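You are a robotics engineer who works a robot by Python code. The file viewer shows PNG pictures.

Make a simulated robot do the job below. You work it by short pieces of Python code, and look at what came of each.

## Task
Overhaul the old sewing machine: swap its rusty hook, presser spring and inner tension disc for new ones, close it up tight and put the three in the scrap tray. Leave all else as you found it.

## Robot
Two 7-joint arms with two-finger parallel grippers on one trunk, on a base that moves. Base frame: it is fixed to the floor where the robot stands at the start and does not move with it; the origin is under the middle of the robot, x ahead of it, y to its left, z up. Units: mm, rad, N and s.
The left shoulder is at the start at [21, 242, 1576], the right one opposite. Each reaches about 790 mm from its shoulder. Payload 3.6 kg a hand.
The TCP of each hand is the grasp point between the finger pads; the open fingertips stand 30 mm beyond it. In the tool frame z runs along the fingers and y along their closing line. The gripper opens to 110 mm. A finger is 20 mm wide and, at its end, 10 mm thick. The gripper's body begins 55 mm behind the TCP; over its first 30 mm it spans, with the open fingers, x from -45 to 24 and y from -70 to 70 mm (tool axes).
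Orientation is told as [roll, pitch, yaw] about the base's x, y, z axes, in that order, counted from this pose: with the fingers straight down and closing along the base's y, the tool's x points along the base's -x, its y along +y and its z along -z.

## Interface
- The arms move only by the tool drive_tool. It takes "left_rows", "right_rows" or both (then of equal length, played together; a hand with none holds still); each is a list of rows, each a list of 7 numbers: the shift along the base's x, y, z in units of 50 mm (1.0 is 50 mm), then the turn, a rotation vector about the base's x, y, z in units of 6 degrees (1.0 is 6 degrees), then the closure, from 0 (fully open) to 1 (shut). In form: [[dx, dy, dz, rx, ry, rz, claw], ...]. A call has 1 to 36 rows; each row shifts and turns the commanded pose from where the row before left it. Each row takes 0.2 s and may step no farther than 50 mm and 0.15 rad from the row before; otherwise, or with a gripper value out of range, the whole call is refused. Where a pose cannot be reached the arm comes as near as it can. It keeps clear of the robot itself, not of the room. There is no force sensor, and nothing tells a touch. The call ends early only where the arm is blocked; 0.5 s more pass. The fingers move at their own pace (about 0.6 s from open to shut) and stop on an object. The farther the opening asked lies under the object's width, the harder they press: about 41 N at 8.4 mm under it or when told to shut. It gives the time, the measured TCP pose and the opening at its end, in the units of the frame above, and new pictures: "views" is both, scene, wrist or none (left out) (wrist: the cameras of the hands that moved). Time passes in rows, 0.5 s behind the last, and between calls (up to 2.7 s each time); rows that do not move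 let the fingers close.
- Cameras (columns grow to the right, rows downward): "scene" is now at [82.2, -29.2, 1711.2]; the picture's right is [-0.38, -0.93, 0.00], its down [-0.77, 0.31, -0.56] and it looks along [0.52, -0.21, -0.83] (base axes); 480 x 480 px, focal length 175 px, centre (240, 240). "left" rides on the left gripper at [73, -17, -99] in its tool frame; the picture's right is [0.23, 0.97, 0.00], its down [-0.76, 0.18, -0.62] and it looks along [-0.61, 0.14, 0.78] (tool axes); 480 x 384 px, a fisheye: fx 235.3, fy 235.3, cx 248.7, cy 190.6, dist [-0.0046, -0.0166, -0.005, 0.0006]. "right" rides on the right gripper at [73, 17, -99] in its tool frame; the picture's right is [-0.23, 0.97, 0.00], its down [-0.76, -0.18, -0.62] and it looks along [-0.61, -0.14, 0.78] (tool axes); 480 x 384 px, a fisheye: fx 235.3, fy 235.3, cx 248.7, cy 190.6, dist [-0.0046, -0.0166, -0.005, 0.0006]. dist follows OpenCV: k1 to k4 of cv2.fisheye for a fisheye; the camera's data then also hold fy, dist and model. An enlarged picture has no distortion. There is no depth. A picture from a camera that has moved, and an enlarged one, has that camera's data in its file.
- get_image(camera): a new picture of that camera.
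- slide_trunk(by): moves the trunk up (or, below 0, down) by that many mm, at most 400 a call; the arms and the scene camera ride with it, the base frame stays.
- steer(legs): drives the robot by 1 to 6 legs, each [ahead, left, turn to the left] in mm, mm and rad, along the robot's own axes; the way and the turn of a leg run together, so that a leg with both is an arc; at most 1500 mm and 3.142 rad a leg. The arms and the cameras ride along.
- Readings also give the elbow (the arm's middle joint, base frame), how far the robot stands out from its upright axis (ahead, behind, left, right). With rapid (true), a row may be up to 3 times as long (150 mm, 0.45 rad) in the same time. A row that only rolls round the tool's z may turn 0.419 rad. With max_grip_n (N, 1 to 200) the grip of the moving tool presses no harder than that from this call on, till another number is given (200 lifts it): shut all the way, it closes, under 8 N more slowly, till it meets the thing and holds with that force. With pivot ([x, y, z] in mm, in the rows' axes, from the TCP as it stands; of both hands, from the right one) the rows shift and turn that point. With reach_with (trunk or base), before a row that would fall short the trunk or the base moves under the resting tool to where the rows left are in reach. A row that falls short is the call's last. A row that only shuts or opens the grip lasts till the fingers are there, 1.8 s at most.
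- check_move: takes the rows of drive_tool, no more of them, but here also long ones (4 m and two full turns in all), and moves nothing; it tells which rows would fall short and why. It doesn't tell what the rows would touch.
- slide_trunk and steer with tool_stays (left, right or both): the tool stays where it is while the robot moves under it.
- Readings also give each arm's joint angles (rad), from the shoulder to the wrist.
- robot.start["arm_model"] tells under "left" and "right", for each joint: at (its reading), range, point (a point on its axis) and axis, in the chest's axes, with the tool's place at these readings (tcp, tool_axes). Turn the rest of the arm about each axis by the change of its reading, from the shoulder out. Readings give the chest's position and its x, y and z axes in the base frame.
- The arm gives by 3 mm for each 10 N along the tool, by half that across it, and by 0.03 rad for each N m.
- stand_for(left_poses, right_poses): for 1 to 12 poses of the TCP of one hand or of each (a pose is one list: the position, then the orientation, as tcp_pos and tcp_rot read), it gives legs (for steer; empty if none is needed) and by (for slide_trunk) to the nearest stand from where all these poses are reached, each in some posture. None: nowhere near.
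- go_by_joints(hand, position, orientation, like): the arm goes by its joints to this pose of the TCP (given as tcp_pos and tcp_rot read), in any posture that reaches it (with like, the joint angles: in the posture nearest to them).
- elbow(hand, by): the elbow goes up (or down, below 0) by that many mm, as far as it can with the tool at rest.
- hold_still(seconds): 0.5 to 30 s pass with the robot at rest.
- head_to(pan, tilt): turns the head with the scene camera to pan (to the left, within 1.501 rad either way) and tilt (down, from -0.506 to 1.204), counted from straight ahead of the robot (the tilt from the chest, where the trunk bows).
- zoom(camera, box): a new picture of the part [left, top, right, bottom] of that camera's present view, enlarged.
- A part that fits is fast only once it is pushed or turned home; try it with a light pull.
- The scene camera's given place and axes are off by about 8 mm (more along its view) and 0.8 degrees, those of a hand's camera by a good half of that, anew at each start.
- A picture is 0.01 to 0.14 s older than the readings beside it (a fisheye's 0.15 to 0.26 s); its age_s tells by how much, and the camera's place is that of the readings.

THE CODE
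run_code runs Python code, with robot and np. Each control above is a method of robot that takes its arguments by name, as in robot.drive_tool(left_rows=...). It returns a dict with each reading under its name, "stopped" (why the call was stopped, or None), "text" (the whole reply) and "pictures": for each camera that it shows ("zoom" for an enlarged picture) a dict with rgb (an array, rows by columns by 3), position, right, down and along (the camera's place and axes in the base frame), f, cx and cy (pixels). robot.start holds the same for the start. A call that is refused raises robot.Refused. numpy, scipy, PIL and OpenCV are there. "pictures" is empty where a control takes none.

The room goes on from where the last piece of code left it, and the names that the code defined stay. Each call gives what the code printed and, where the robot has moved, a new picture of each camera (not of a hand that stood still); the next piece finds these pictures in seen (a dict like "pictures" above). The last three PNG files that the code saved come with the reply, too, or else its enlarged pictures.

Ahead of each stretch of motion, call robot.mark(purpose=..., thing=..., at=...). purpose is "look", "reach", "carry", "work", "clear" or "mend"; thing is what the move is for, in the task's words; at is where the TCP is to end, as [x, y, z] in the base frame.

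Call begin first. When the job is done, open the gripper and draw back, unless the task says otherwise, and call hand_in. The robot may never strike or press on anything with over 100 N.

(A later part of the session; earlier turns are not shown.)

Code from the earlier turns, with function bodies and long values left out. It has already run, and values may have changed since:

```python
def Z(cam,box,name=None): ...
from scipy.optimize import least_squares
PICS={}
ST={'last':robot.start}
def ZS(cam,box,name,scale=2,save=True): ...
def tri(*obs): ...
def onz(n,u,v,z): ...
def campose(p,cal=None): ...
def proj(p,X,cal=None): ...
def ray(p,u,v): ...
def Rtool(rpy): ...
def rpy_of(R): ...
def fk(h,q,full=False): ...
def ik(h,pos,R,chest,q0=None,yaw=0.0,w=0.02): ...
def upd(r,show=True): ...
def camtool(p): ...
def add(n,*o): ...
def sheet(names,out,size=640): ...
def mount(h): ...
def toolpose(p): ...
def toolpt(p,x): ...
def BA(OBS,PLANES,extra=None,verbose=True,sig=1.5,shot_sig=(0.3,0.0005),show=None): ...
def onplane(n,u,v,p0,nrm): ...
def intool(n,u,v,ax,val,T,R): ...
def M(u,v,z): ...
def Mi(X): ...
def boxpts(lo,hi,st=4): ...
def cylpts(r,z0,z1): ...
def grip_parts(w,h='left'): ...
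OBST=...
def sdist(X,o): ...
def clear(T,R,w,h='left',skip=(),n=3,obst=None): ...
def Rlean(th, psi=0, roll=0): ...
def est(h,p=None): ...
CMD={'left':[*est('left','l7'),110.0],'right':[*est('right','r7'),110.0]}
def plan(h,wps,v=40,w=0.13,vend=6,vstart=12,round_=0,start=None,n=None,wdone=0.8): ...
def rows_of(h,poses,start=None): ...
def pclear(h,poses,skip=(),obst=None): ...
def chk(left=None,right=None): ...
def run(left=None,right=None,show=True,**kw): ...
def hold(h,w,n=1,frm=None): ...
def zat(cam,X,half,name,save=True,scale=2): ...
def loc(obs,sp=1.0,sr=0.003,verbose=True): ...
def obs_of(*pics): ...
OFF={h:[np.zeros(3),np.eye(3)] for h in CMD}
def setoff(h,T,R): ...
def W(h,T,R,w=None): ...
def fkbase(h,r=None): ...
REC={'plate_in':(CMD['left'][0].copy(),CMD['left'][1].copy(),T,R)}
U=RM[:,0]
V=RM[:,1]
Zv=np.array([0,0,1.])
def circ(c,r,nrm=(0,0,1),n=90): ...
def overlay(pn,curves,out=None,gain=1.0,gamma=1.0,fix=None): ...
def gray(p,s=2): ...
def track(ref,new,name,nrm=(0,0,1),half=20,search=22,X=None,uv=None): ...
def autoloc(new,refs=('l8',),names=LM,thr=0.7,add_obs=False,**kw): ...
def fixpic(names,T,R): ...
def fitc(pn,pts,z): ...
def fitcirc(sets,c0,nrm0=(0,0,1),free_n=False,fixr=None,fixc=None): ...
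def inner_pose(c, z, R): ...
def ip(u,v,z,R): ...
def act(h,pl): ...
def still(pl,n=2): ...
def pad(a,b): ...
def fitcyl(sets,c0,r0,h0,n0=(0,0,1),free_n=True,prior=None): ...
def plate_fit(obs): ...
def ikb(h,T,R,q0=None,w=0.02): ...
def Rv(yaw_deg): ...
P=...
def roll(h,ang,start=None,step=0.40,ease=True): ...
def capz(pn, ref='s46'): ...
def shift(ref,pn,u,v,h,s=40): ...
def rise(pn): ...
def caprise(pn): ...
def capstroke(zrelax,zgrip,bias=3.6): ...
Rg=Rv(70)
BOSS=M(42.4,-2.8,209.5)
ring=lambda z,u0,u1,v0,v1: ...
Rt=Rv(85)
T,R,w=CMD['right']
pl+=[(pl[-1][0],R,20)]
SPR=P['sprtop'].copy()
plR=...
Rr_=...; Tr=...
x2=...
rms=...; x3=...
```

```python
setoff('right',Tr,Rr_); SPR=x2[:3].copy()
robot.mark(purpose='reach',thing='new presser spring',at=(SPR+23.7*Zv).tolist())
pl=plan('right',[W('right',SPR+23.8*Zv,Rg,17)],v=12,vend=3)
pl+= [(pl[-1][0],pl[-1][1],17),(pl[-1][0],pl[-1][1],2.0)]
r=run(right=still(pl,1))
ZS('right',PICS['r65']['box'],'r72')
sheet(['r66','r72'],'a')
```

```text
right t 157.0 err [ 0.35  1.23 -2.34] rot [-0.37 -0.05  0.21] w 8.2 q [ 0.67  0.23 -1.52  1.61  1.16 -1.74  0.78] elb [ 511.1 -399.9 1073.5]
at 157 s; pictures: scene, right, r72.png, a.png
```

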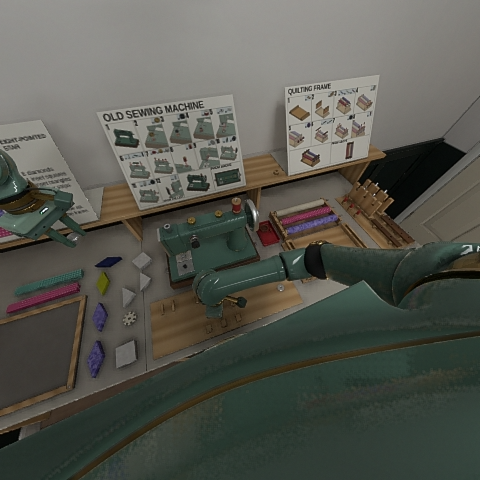

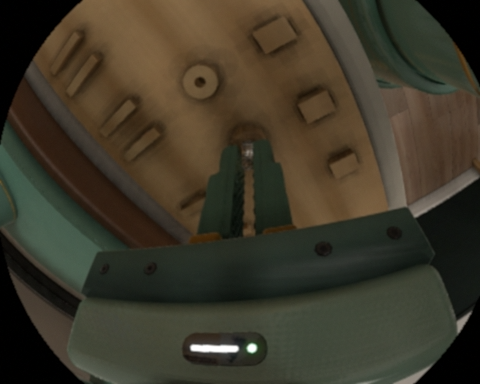

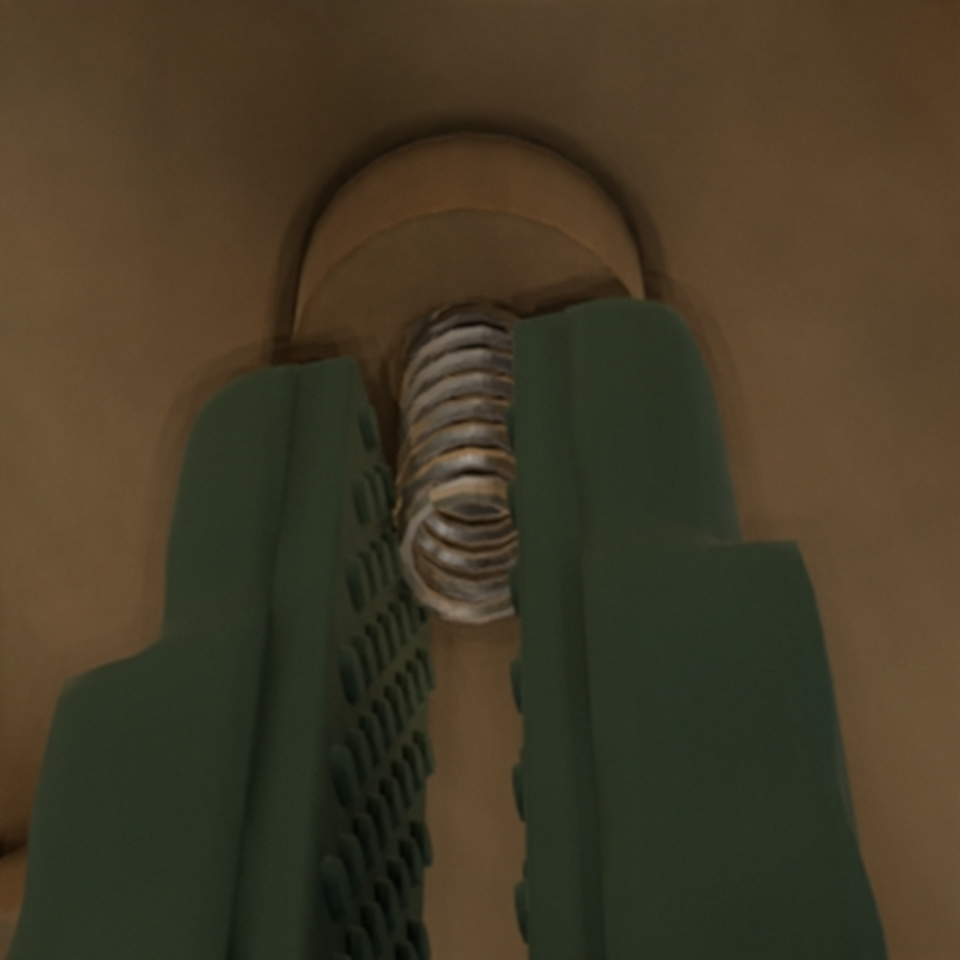

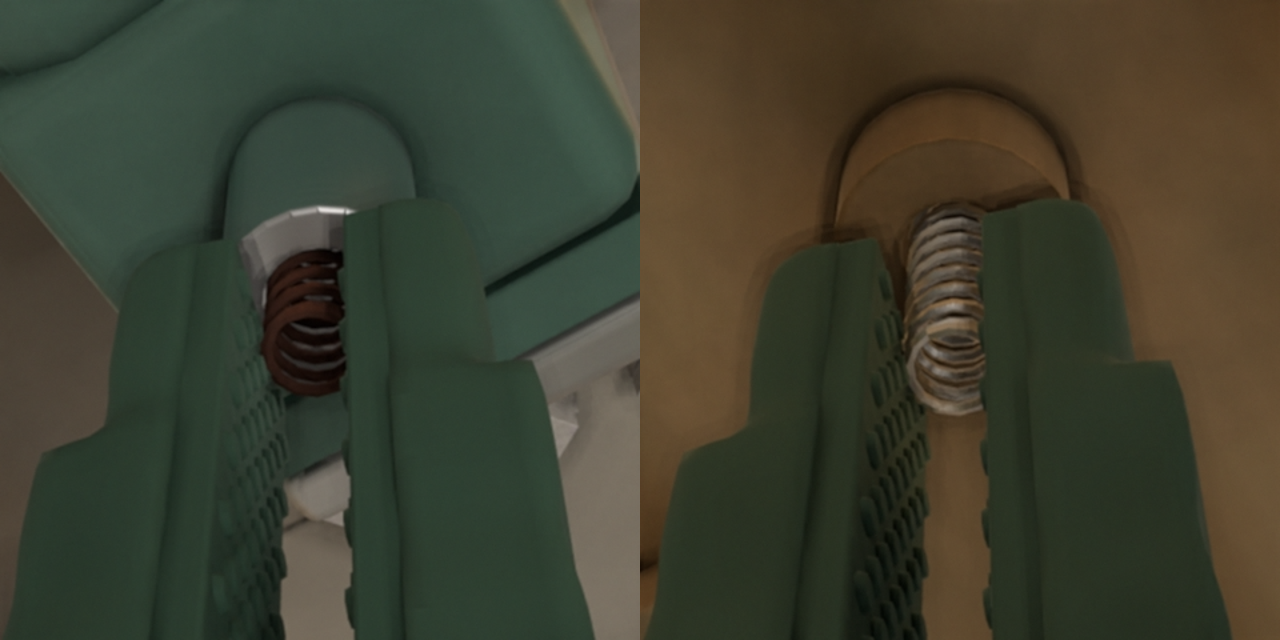

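```python
T,R,w=CMD['right']
OBST['cap']=('cz',42.4,-2.8,186,209.5,10)
pl1=plan('right',[(T+18*Zv,R,2.0)],v=10,vend=20,vstart=6)
OFF['right']=[np.array([0.0,1.3,-2.4]),np.eye(3)]
pl2=plan('right',[W('right',M(-175,-82,120),Rg,2),W('right',M(-90,-45,285),Rg,2),W('right',M(30,-6,298),Rg,2),W('right',BOSS+63*Zv,Rg,2)],v=45,round_=20,start=pl1[-1],vstart=30,vend=4)
plR=pl1+pl2
print(len(plR),pclear('right',act('right',plR)))
print(min([(round(float(sdist(Mi(np.array([T+R@[0,0,56]])),o).min()),1),k,i) for i,(T,R,w) in enumerate(act('right',plR)) for k,o in OBST.items()]))
print([Mi(T).round().tolist() for T,R,w in plR])
if pclear('right',act('right',plR))[0]>15:
    robot.mark(purpose='carry',thing='new presser spring',at=(BOSS+31*Zv).tolist())
    r=run(right=still(plR))
    zat('right',M(42.3,-2.9,220),28,'r73'); zat('scene',M(42.4,-2.8,220),36,'s73'); zat('right',M(42.4,-40,200),95,'r73w')
```

```text
16 (33.0, 'tips', 'cap', 15)
(7.0, 'cap', 15)
[[-184.0, -86.0, 13.0], [-184.0, -86.0, 23.0], [-182.0, -85.0, 43.0], [-179.0, -85.0, 75.0], [-174.0, -83.0, 115.0], [-159.0, -76.0, 153.0], [-140.0, -68.0, 190.0], [-121.0, -60.0, 226.0], [-102.0, -52.0, 262.0], [-75.0, -42.0, 287.0], [-38.0, -29.0, 293.0], [-5.0, -19.0, 296.0], [19.0, -11.0, 295.0], [33.0, -7.0, 287.0], [40.0, -5.0, 279.0], [42.0, -4.0, 275.0]]
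right t 160.7 err [ 0.2   1.78 -2.08] rot [-0.15 -0.06 -0.06] w 8.2 q [ 1.33 -0.17 -1.16  0.93  1.81 -2.16  0.58] elb [ 624.3 -275.4 1249.6]
at 161 s; pictures: scene, right, r73.png, s73.png, r73w.png
```

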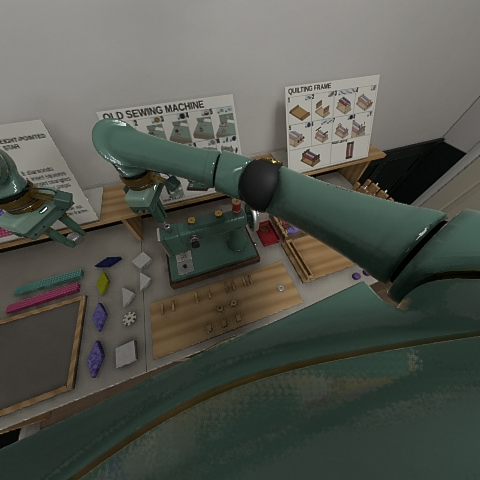

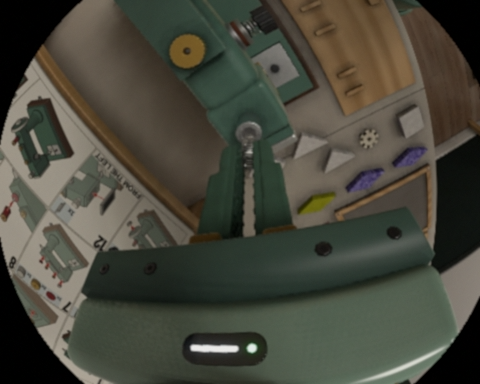

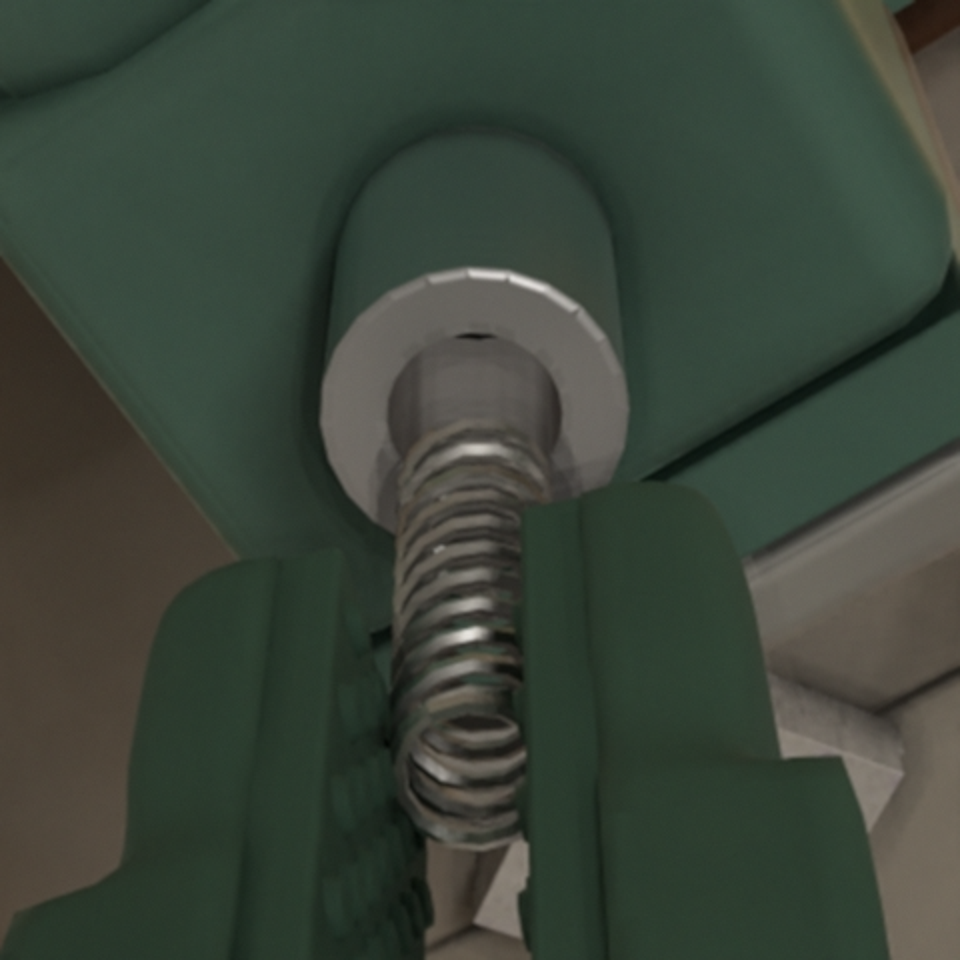

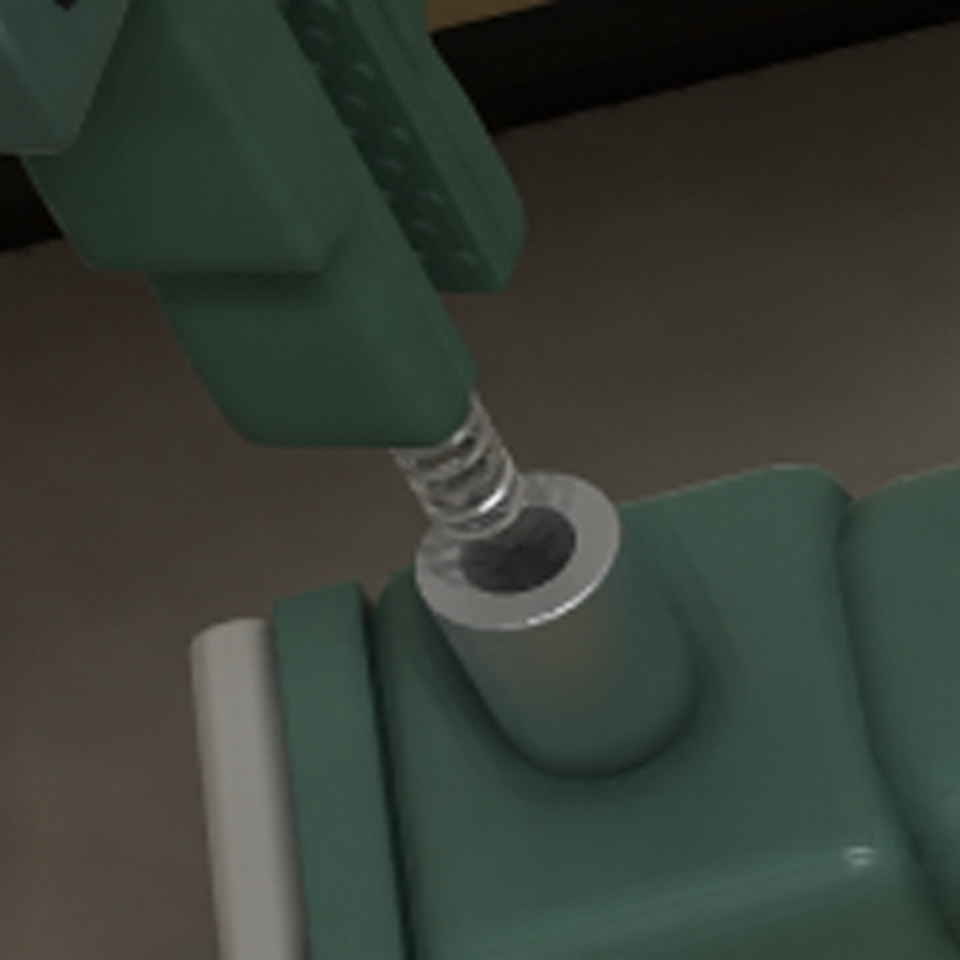

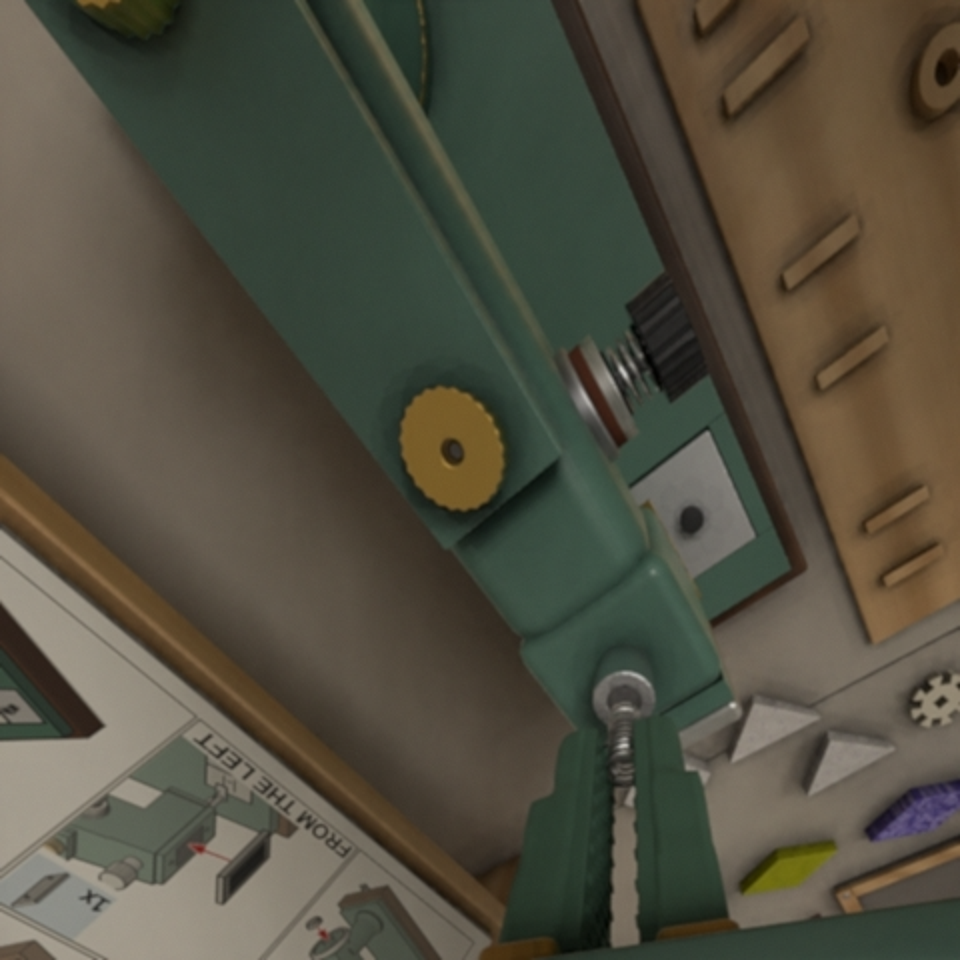

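```python
def anchor(pn,pts,C,r,nrm=(0,0,1),out=None):
    """shift the camera sideways so that a known circle fits its picture; stores pn+'a'"""
    p=dict(PICS[pn]); o,Rc=campose(p)
    def res(x):
        cv=proj(pn,circ(C-Rc[:,0]*x[0]-Rc[:,1]*x[1],r,nrm,720)); out_=[]
        for q in np.array(pts,float):
            i=np.argmin(np.linalg.norm(cv-q,axis=1)); t=cv[(i+1)%720]-cv[i-1]; t/=np.linalg.norm(t); d=q-cv[i]; out_.append(d[0]*t[1]-d[1]*t[0])
        return out_
    s=least_squares(res,[0.01,0.01],diff_step=1e-3)
    p['position']=np.array(p['position'],float)+Rc[:,0]*s.x[0]+Rc[:,1]*s.x[1]; PICS[out or pn+'a']=p
    print(pn,'shift',s.x,'rms',round(float(np.sqrt(np.mean(s.fun**2))),2))
Tr,Rr_=loc([('r73w','nut1',452,450),('r73w','cvFL',560,459),('r73w','cvBL',449,548),('r73w','bFL',874,643),('r73','boss',474.5,413)],sp=2,sr=0.0015)
fixpic(['r73'],Tr,Rr_); print(Mi(Tr))
anchor('r73c',[(320,415),(332,358),(375,299),(425,274),(475,267),(545,282),(605,335),(629,410),(620,462),(335,477),(365,515)],BOSS,10)
anchor('s73',[(416,570),(440,615),(490,630),(560,614),(608,570),(621,522),(595,484),(550,472)],BOSS,10)
x2,rms=fitcirc([('s73a',[(434,522),(450,536),(475,539),(503,530),(521,511),(525,492)],0,4.8),('r73ca',[(400,480),(412,452),(440,430),(478,421),(515,430),(542,455),(552,490)],0,4.8)],BOSS+7*Zv)
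print('spring bottom - boss',Mi(x2[:3])-Mi(BOSS),rms, 'in tool',Rr_.T@(x2[:3]-Tr))
overlay('r73ca',[circ(BOSS,10),circ(BOSS,5.7),circ(x2[:3],4.8),circ(x2[:3]+32.7*Zv,4.8)])
overlay('s73a',[circ(BOSS,10),circ(BOSS,5.7),circ(x2[:3],4.8)],gamma=0.8)
```

```text
loc right vs cmd [ 0.15  1.54 -1.35] [-0.17 -0.04 -0.11] res [3.2 5.  2.4 1.4 0.3] sd [0.22 0.24 0.64]
[ 42.54  -2.56 273.55]
r73c shift [ 0.01 -0.33] rms 1.42
s73 shift [-0.05 -0.1 ] rms 1.39
spring bottom - boss [0.8  1.44 7.25] 1.4252462588960662 in tool [-1.48 -0.1  56.8 ]
at 161 s; pictures: r73ca_o.png, s73a_o.png
```

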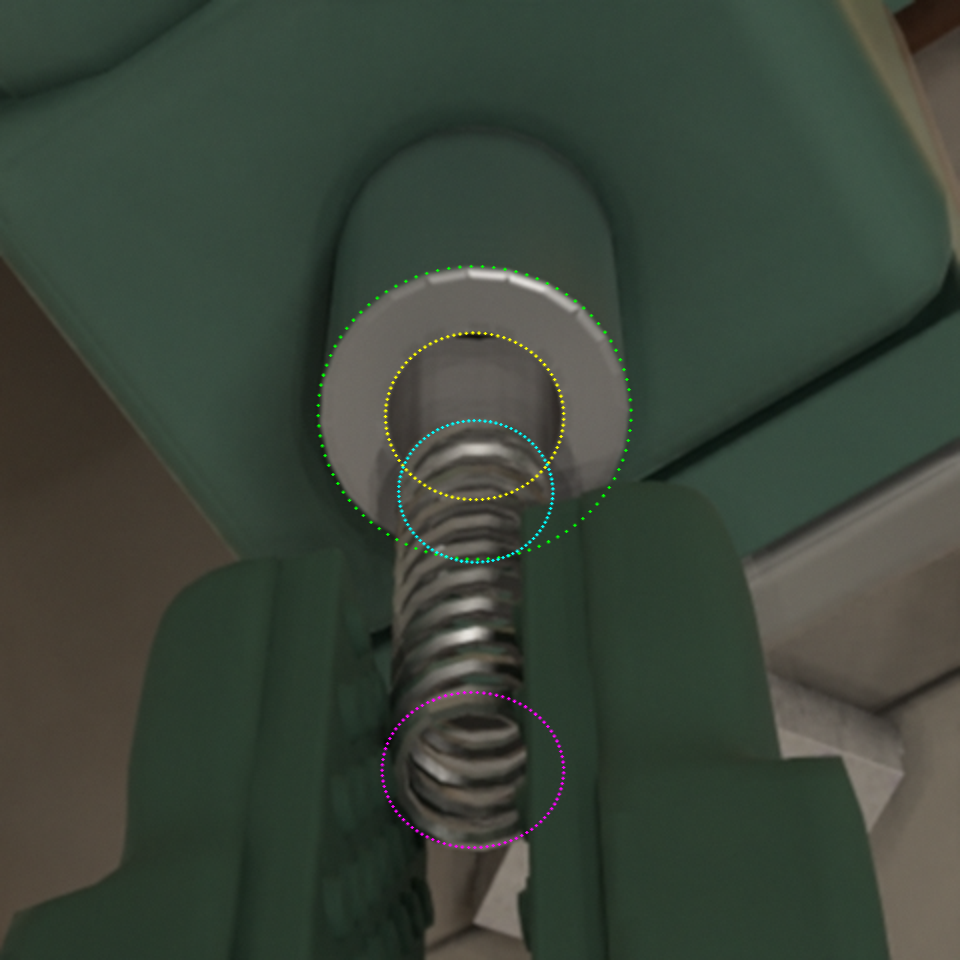

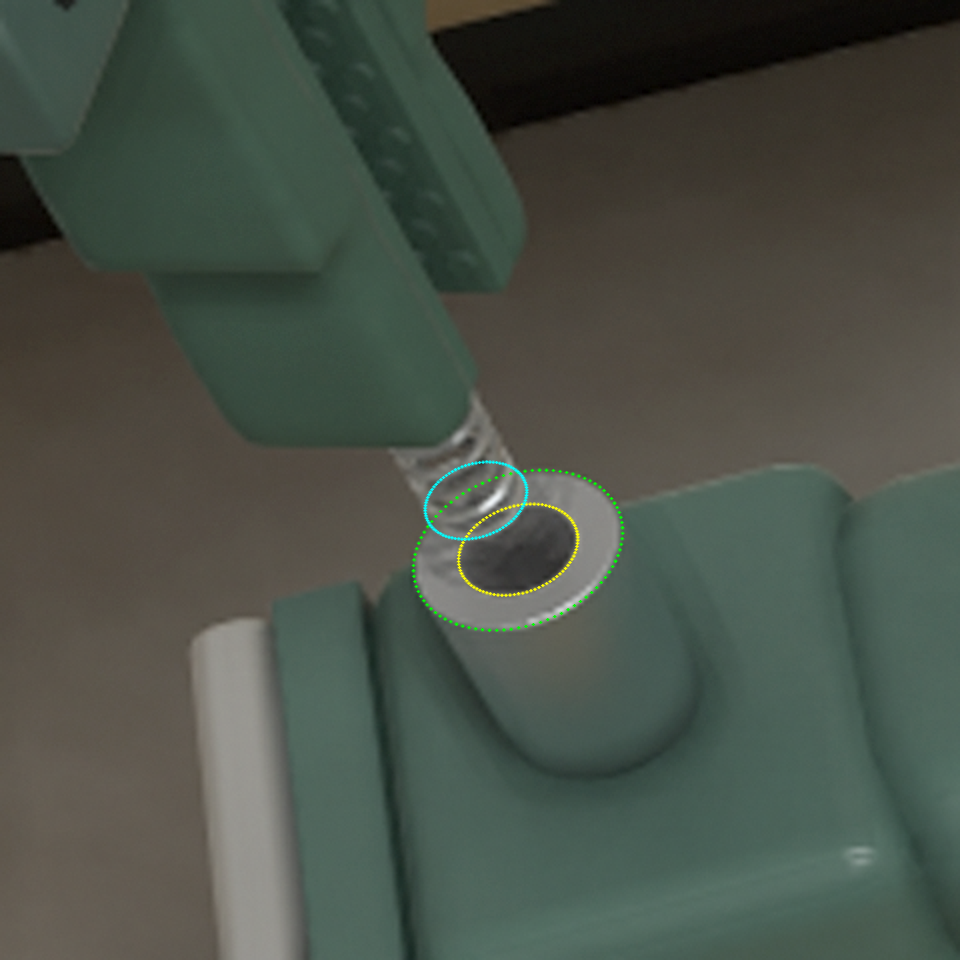

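```python
T,R,w=CMD['right']
pl=plan('right',[(T-0.75*U-1.35*V-5.0*Zv,R,2.0)],v=4,vend=2,vstart=4)
r=run(right=still(pl))
ZS('right',PICS['r73']['box'],'r74'); ZS('scene',PICS['s73']['box'],'s74')
```

```text
right t 161.7 err [ 0.22  1.5  -2.78] rot [-0.26 -0.02 -0.11] w 8.2 q [ 1.32 -0.16 -1.17  0.94  1.81 -2.16  0.58] elb [ 622.4 -279.3 1243.8]
at 162 s; pictures: scene, right, r74.png, s74.png
```

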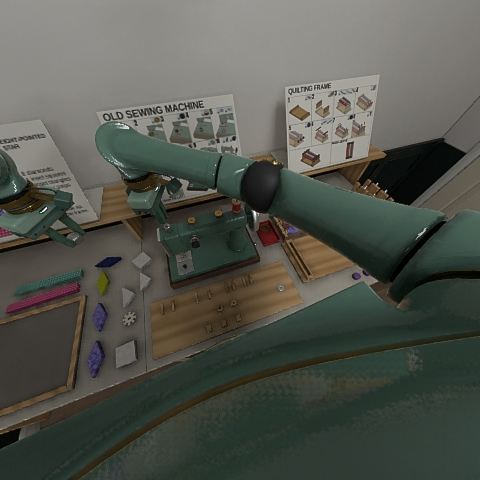

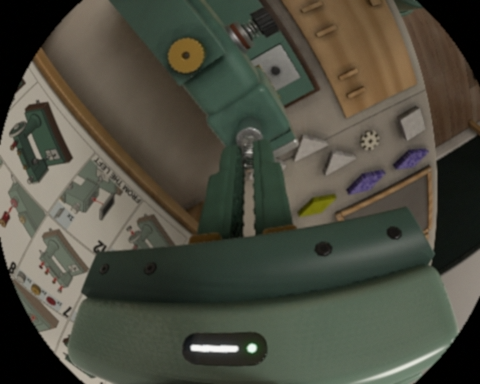

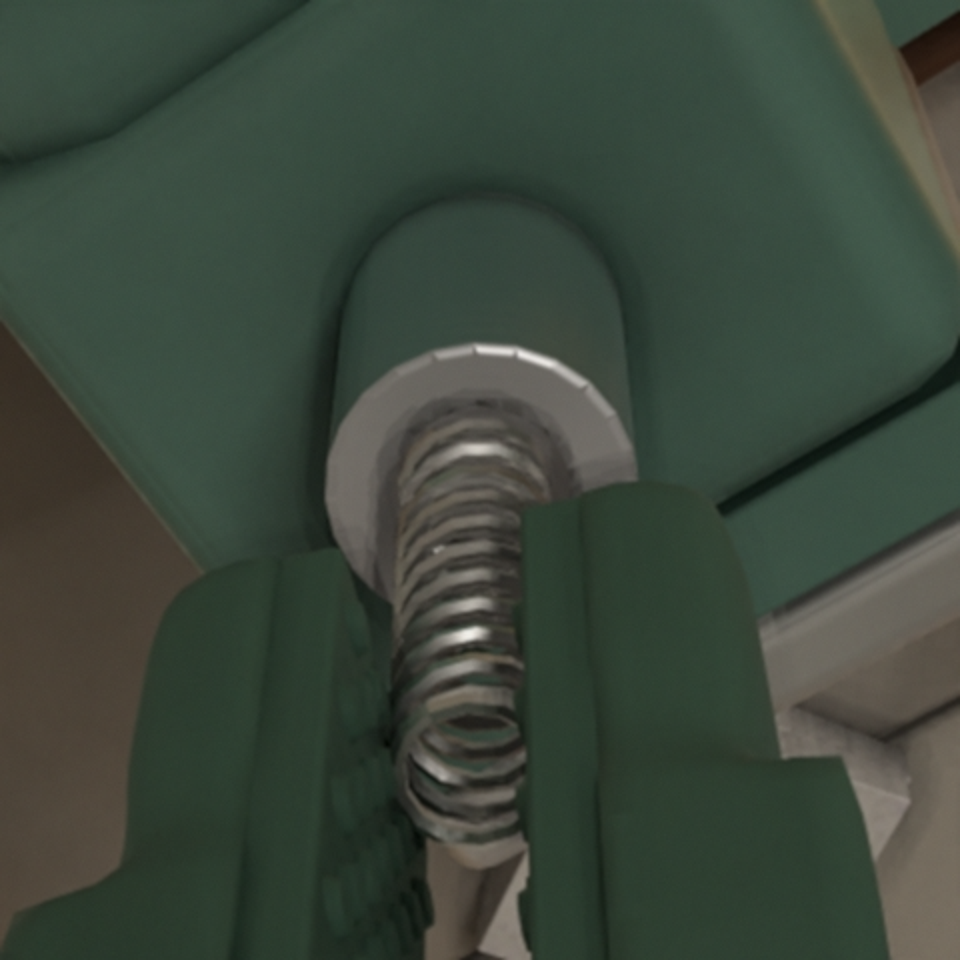

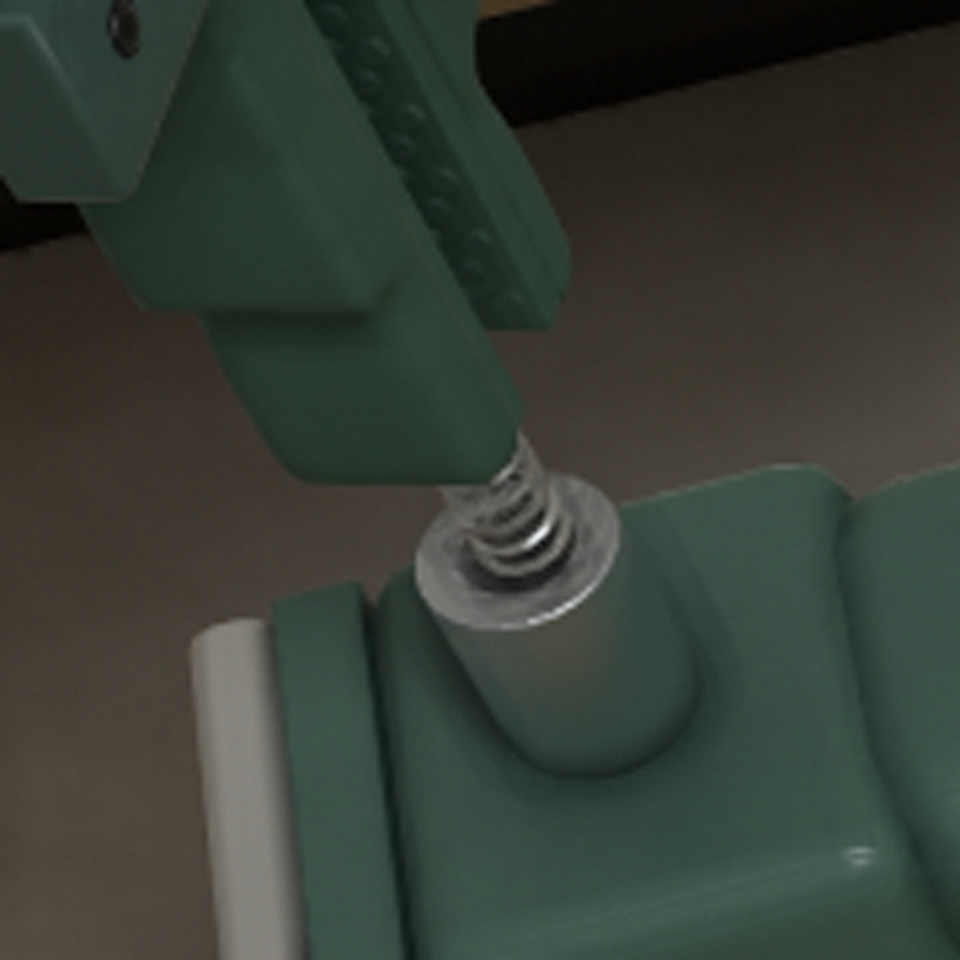

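```python
Tr,Rr_=est('right',PICS['r74']); fixpic(['r74'],Tr,Rr_)
anchor('r74c',[(325,490),(337,435),(380,377),(432,352),(480,344),(550,359),(612,412),(638,470),(338,545),(370,590)],BOSS,10)
anchor('s74',[(416,570),(440,615),(490,630),(560,614),(608,570),(621,522),(595,484),(560,473)],BOSS,10)
sh,sc=shift('s73','s74',400,380,70); print(sh,sc)
sp=np.array([(434,522),(450,536),(475,539),(503,530),(521,511),(525,492)])+sh
x2,rms=fitcirc([('s74a',sp,0,4.8),('r74ca',[(400,480),(412,452),(440,430),(478,421),(515,430),(542,455),(552,490)],0,4.8)],BOSS+2*Zv)
print('spring bottom - boss',Mi(x2[:3])-Mi(BOSS),rms)
```

```text
r74c shift [ 0.08 -1.02] rms 2.68
s74 shift [-0.14 -0.05] rms 1.38
[47.44 36.23] 0.931186318397522
spring bottom - boss [-0.2  -1.13  1.73] 1.2613038049980503
at 162 s; pictures: none, as the robot has not moved
```

```python
T,R,w=CMD['right']
T1=T+0.1*U+0.65*V-0.6*Zv
pl=[(T1,R,2.0),(T1-0.8*Zv,R,2.0),(T1-2.2*Zv,R,2.0),(T1-4.5*Zv,R,2.0)]
r=run(right=still(pl))
ZS('right',PICS['r73']['box'],'r75'); ZS('scene',PICS['s73']['box'],'s75')
print(shift('s74','s75',447,416,70))
```

```text
right t 163.0 err [ 0.29  1.05 -1.58] rot [-0.26 -0.02 -0.11] w 8.2 q [ 1.31 -0.16 -1.17  0.93  1.79 -2.15  0.57] elb [ 622.6 -278.9 1240.5]
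(array([ 9.57, 31.26]), 0.9330853819847107)
at 163 s; pictures: scene, right, r75.png, s75.png
```

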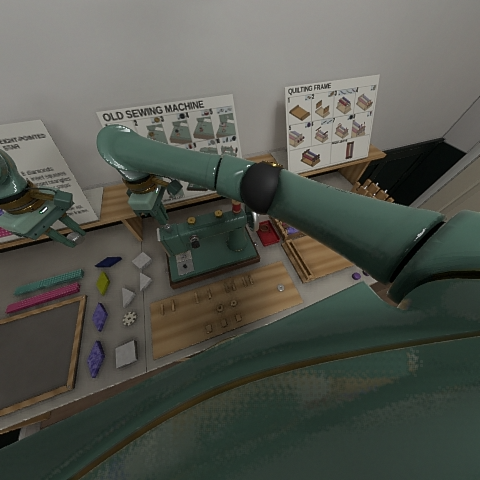

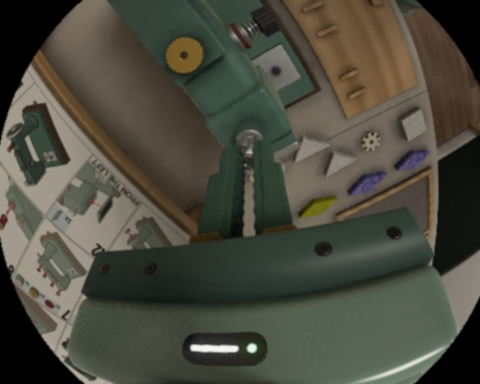

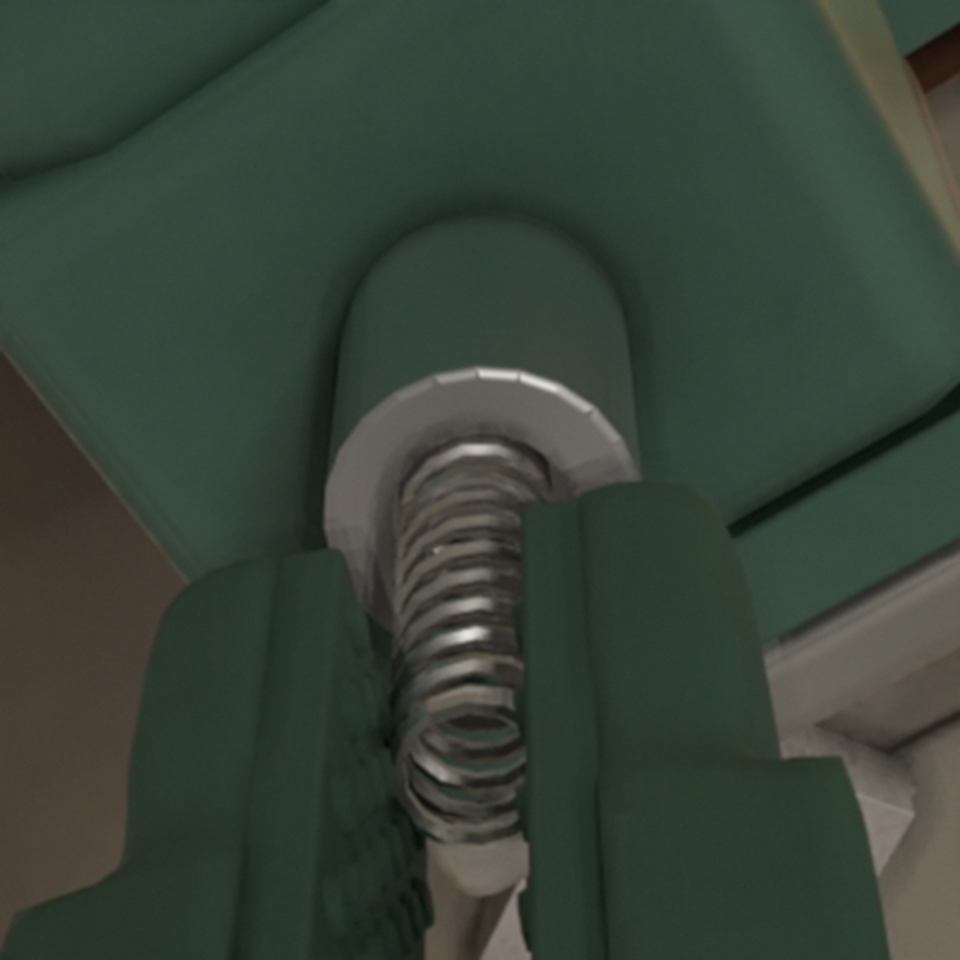

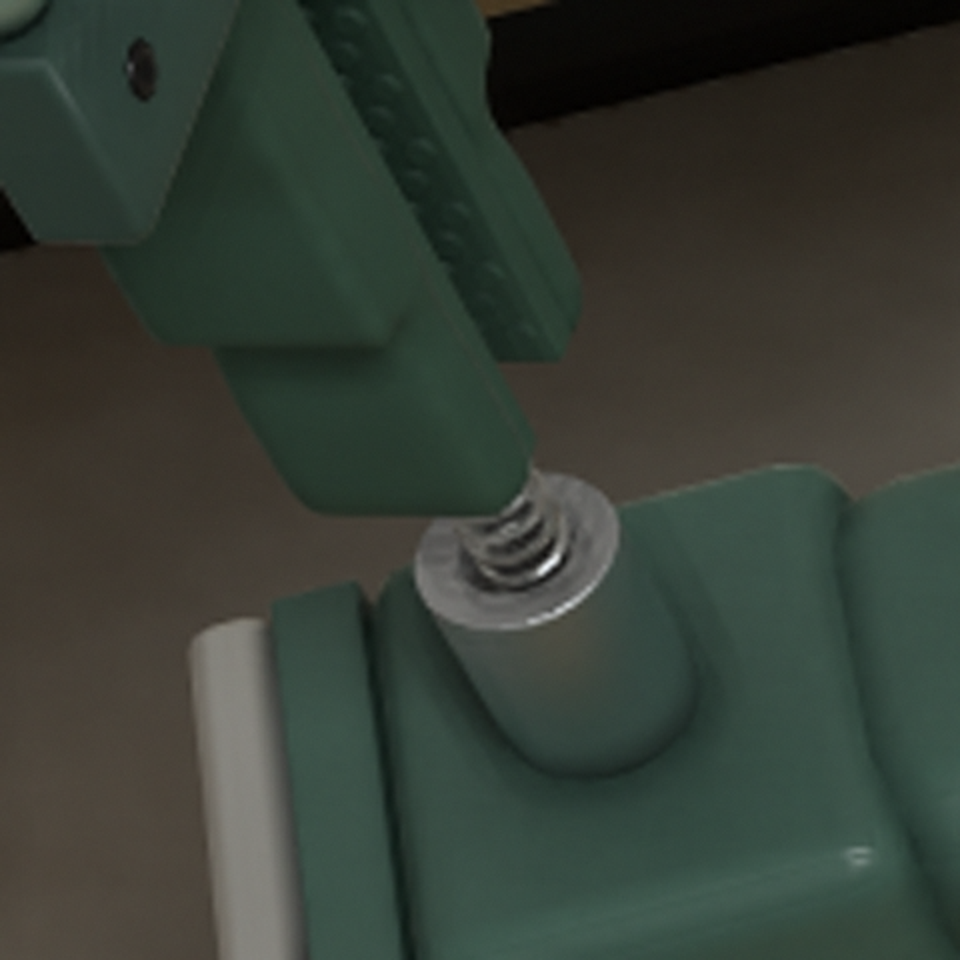

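```python
T,R,w=CMD['right']
pl=plan('right',[(T+0.25*V-24.0*Zv,R,2.0)],v=6,vend=2,vstart=4)
r=run(right=still(pl))
ZS('right',PICS['r65']['box'],'r76'); ZS('scene',PICS['s65']['box'],'s76')
sheet(['r66','r76'],'a'); sheet(['s66','s76'],'b')
```

```text
right t 164.5 err [-0.23  1.    0.22] rot [-0.19 -0.17 -0.06] w 8.2 q [ 1.28 -0.16 -1.18  0.92  1.73 -2.09  0.52] elb [ 618.  -280.3 1231. ]
at 165 s; pictures: scene, right, s76.png, a.png, b.png
```

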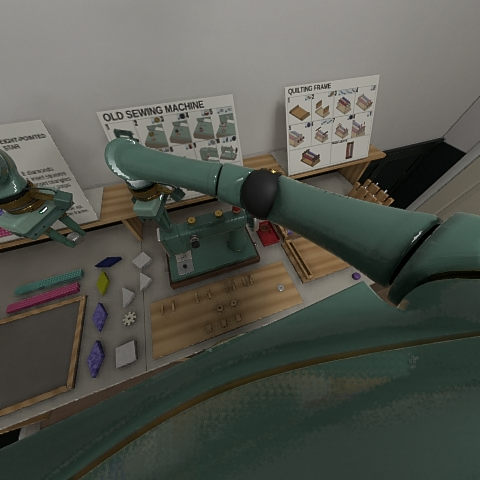

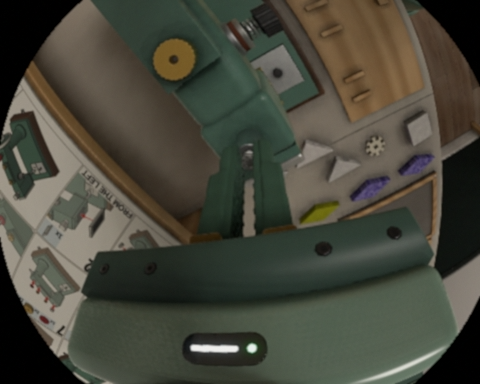

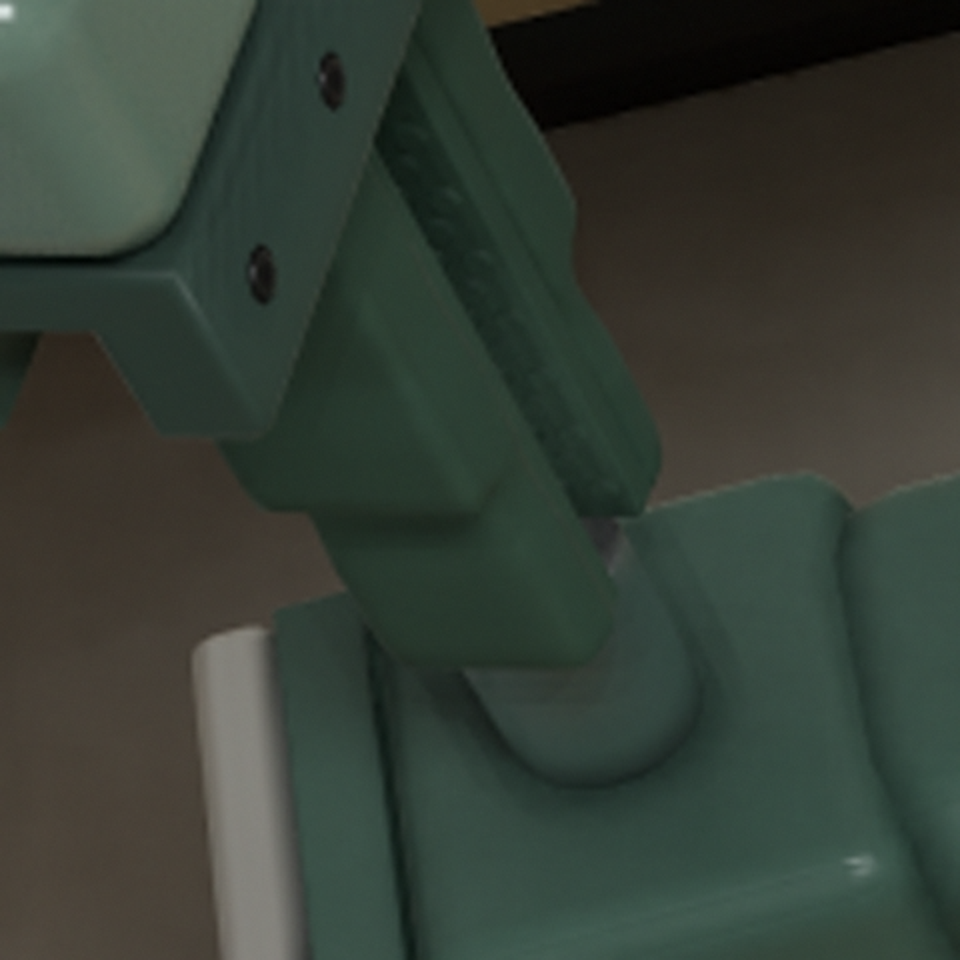

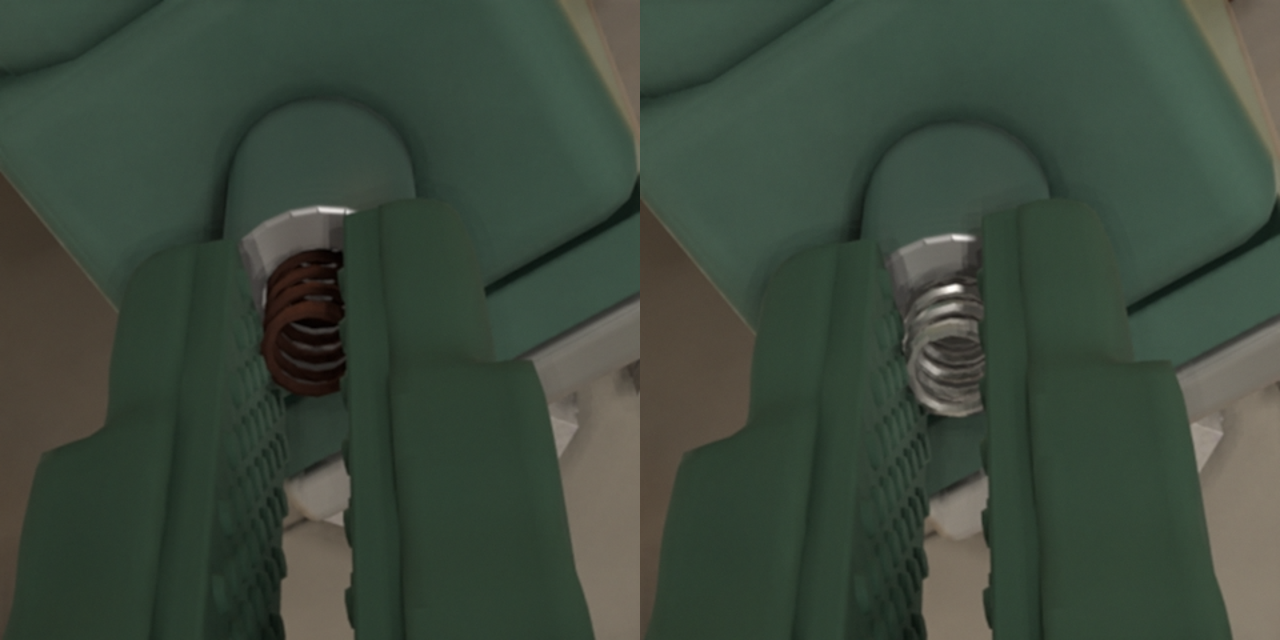

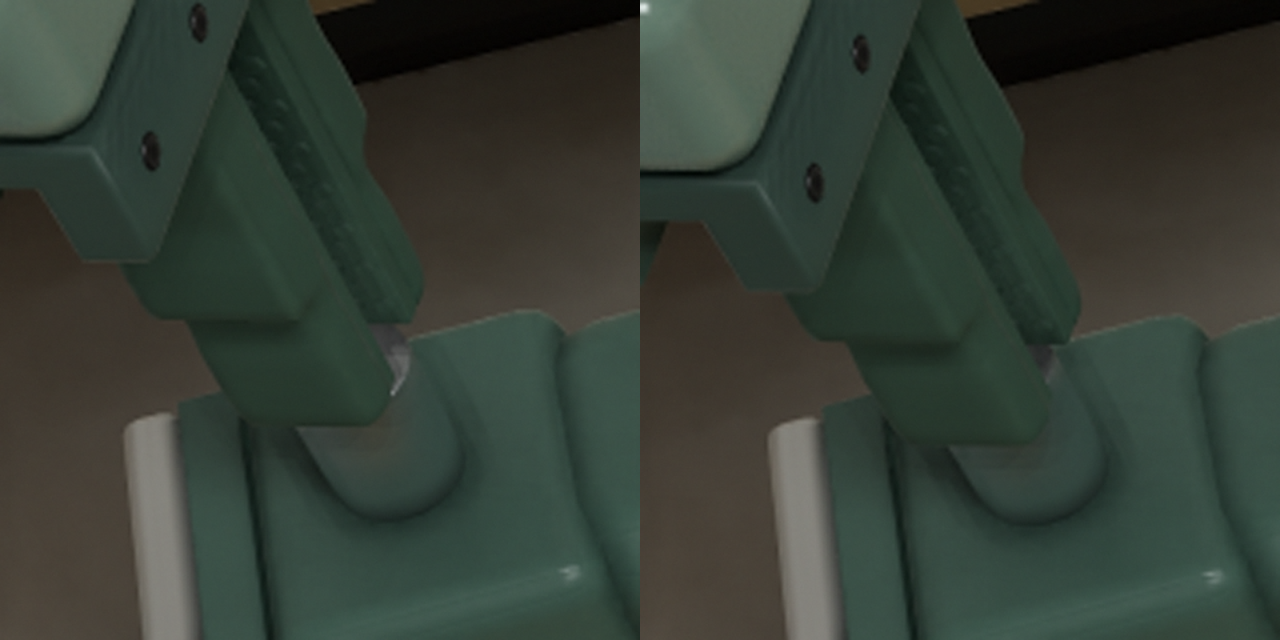

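```python
AX=lambda u:M(u,-70.0,152.2)
def follow(h,poses,q0=None):
    q=ST['last'][h+'_joint angles'] if q0 is None else q0; out=[]
    for T,R,w in poses:
        q,e1,e2,el=ikb(h,T,R,q0=q); out.append((q,e1,e2,el))
    return out
Rw=Rlean(90,60,-90); Rh=Rlean(90,0,-90)
plR=plan('right',[W('right',BOSS+70*Zv,Rg,30),W('right',M(-80,-120,290),Rlean(35,65,-20),30),W('right',M(-90,-230,152),Rw,30)],v=45,round_=20)
f=follow('right',plR)
print(len(plR),f[-1]); print(pclear('right',act('right',plR)))
pl2=plan('right',[W('right',AX(-80),Rh,30),W('right',AX(-20),Rh,30)],start=plR[-1])
f2=follow('right',pl2,f[-1][0]); print(f2[-1])
pl3=plan('right',[W('right',AX(-90),Rh,30),W('right',M(-180,-220,40),Rv(90),30),W('right',M(-180,-220,-25),Rv(90),30)],start=pl2[-1])
f3=follow('right',pl3,f2[-1][0]); print(f3[-1])
print(chk(right=plR))
for roll_ in (0,90,180,-90):
    pl=plan('left',[(M(-120,20,200),Rlean(60,0,roll_),0),(AX(-42),Rlean(90,0,roll_),0)],start=(BOSS+60*Zv,Rlean(0,0,roll_),0))
    q0=ikb('left',BOSS+60*Zv,Rlean(0,0,roll_))[0]
    f=follow('left',pl,q0); print(roll_,q0,f[-1])
print(robot.start['arm_model']['left']['range'])
```

```text
21 (array([ 0.11,  0.92, -0.88,  1.78,  0.02,  0.59, -1.27]), np.float64(0.0), np.float64(0.0), array([ 362.2 , -591.61, 1120.24]))
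(11.2, 'tips', 'cap', 0)
(array([-0.16, -0.36, -0.41,  1.48,  0.72,  0.57, -2.96]), np.float64(1.0), np.float64(0.012), array([ 294.19, -235.71, 1038.25]))
(array([-0.2 , -0.25, -0.09,  1.77,  0.32, -1.86, -0.89]), np.float64(0.0), np.float64(0.0), array([ 282.1 , -276.81, 1025.88]))
every row is in reach
0 [ 1.43  0.27 -1.43  1.33  2.02 -1.98  1.64] (array([ 0.92,  0.14, -2.05,  1.57,  0.03, -2.14,  2.76]), np.float64(0.0), np.float64(0.0), array([ 558.21,  144.97, 1113.75]))
90 [ 1.31  0.24 -1.23  1.33  1.97 -2.17  0.14] (array([ 0.83,  0.18, -1.93,  1.57, -0.14, -2.03,  1.05]), np.float64(0.0), np.float64(0.0), array([ 540.02,  155.76, 1096.57]))
180 [ 1.98  0.38 -2.53  1.64  2.82 -0.27  2.96] (array([ 0.55,  0.23, -1.56,  1.57,  1.54,  1.68,  1.26]), np.float64(0.0), np.float64(0.0), array([ 476.1 ,  168.98, 1052.36]))
-90 [ 1.81  0.21 -2.02  1.33  2.28 -1.45  2.96] (array([-0.24, -0.27, -0.47,  1.7 , -1.57, -0.38,  2.96]), np.float64(9.8), np.float64(0.115), array([ 267.44,   29.03, 1033.31]))
[[-1.15192, 2.96706], [-0.40143, 2.56563], [-2.56563, 2.56563], [0.03491, 2.51327], [-2.86234, 2.86234], [-2.86234, 2.86234], [-3.00197, 3.00197]]
at 165 s; pictures: scene
```

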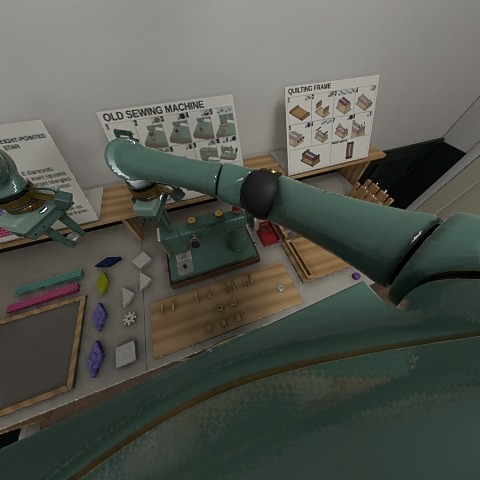

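```python
Rw=Rlean(45,10,-90)
T,R,w=CMD['right']
rel=[(T+2.2*Zv,R,2.0),(T+2.2*Zv,R,20)]
plR=plan('right',[W('right',BOSS+75*Zv,Rg,24),W('right',M(-70,-120,280),Rlean(15,0,-85),30),W('right',M(-110,-270,190),Rw,30)],v=45,round_=15,start=rel[-1])
f=follow('right',plR)
print(len(plR),f[-1]); print(pclear('right',act('right',plR)[1:]))
print([Mi(T).round().tolist() for T,R,w in plR])
pl2=plan('right',[W('right',AX(-80),Rh,30),W('right',AX(-20),Rh,30)],start=plR[-1])
f2=follow('right',pl2,f[-1][0]); print(f2[-1])
pl3=plan('right',[W('right',AX(-90),Rh,30),W('right',M(-180,-220,40),Rv(90),30),W('right',M(-180,-220,-25),Rv(90),30)],start=pl2[-1])
f3=follow('right',pl3,f2[-1][0]); print(f3[-1])
print(chk(right=rel+plR))
print(Mi(REC['cap_free'][0]),Mi(CMD['left'][0]),OFF['left'])
```

```text
13 (array([ 0.63,  1.03, -1.37,  2.47,  0.46, -1.61,  0.29]), np.float64(2.5), np.float64(0.0), array([ 437.57, -608.58, 1173.01]))
(35.5, 'tips', 'cap', 0)
[[42.0, -4.0, 255.0], [40.0, -7.0, 277.0], [20.0, -28.0, 286.0], [-10.0, -59.0, 285.0], [-40.0, -91.0, 284.0], [-67.0, -122.0, 280.0], [-79.0, -155.0, 262.0], [-87.0, -187.0, 243.0], [-95.0, -216.0, 226.0], [-101.0, -238.0, 212.0], [-106.0, -255.0, 202.0], [-109.0, -266.0, 195.0], [-110.0, -271.0, 192.0]]
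(array([ 0.61,  0.17, -1.57,  1.48, -0.46, -1.8 ,  0.78]), np.float64(0.0), np.float64(0.0), array([ 494.07, -378.96, 1059.25]))
(array([ 0.33,  0.55, -1.12,  1.77,  1.  , -1.69,  0.05]), np.float64(0.0), np.float64(0.0), array([ 419.1 , -495.84, 1058.93]))
every row is in reach
[ 41.2   -2.55 241.11] [ 30. 215. 285.] [array([ 1.04, -0.63, -0.53]), array([[ 1., -0.,  0.],
       [ 0.,  1., -0.],
       [-0.,  0.,  1.]])]
at 165 s; pictures: scene
```

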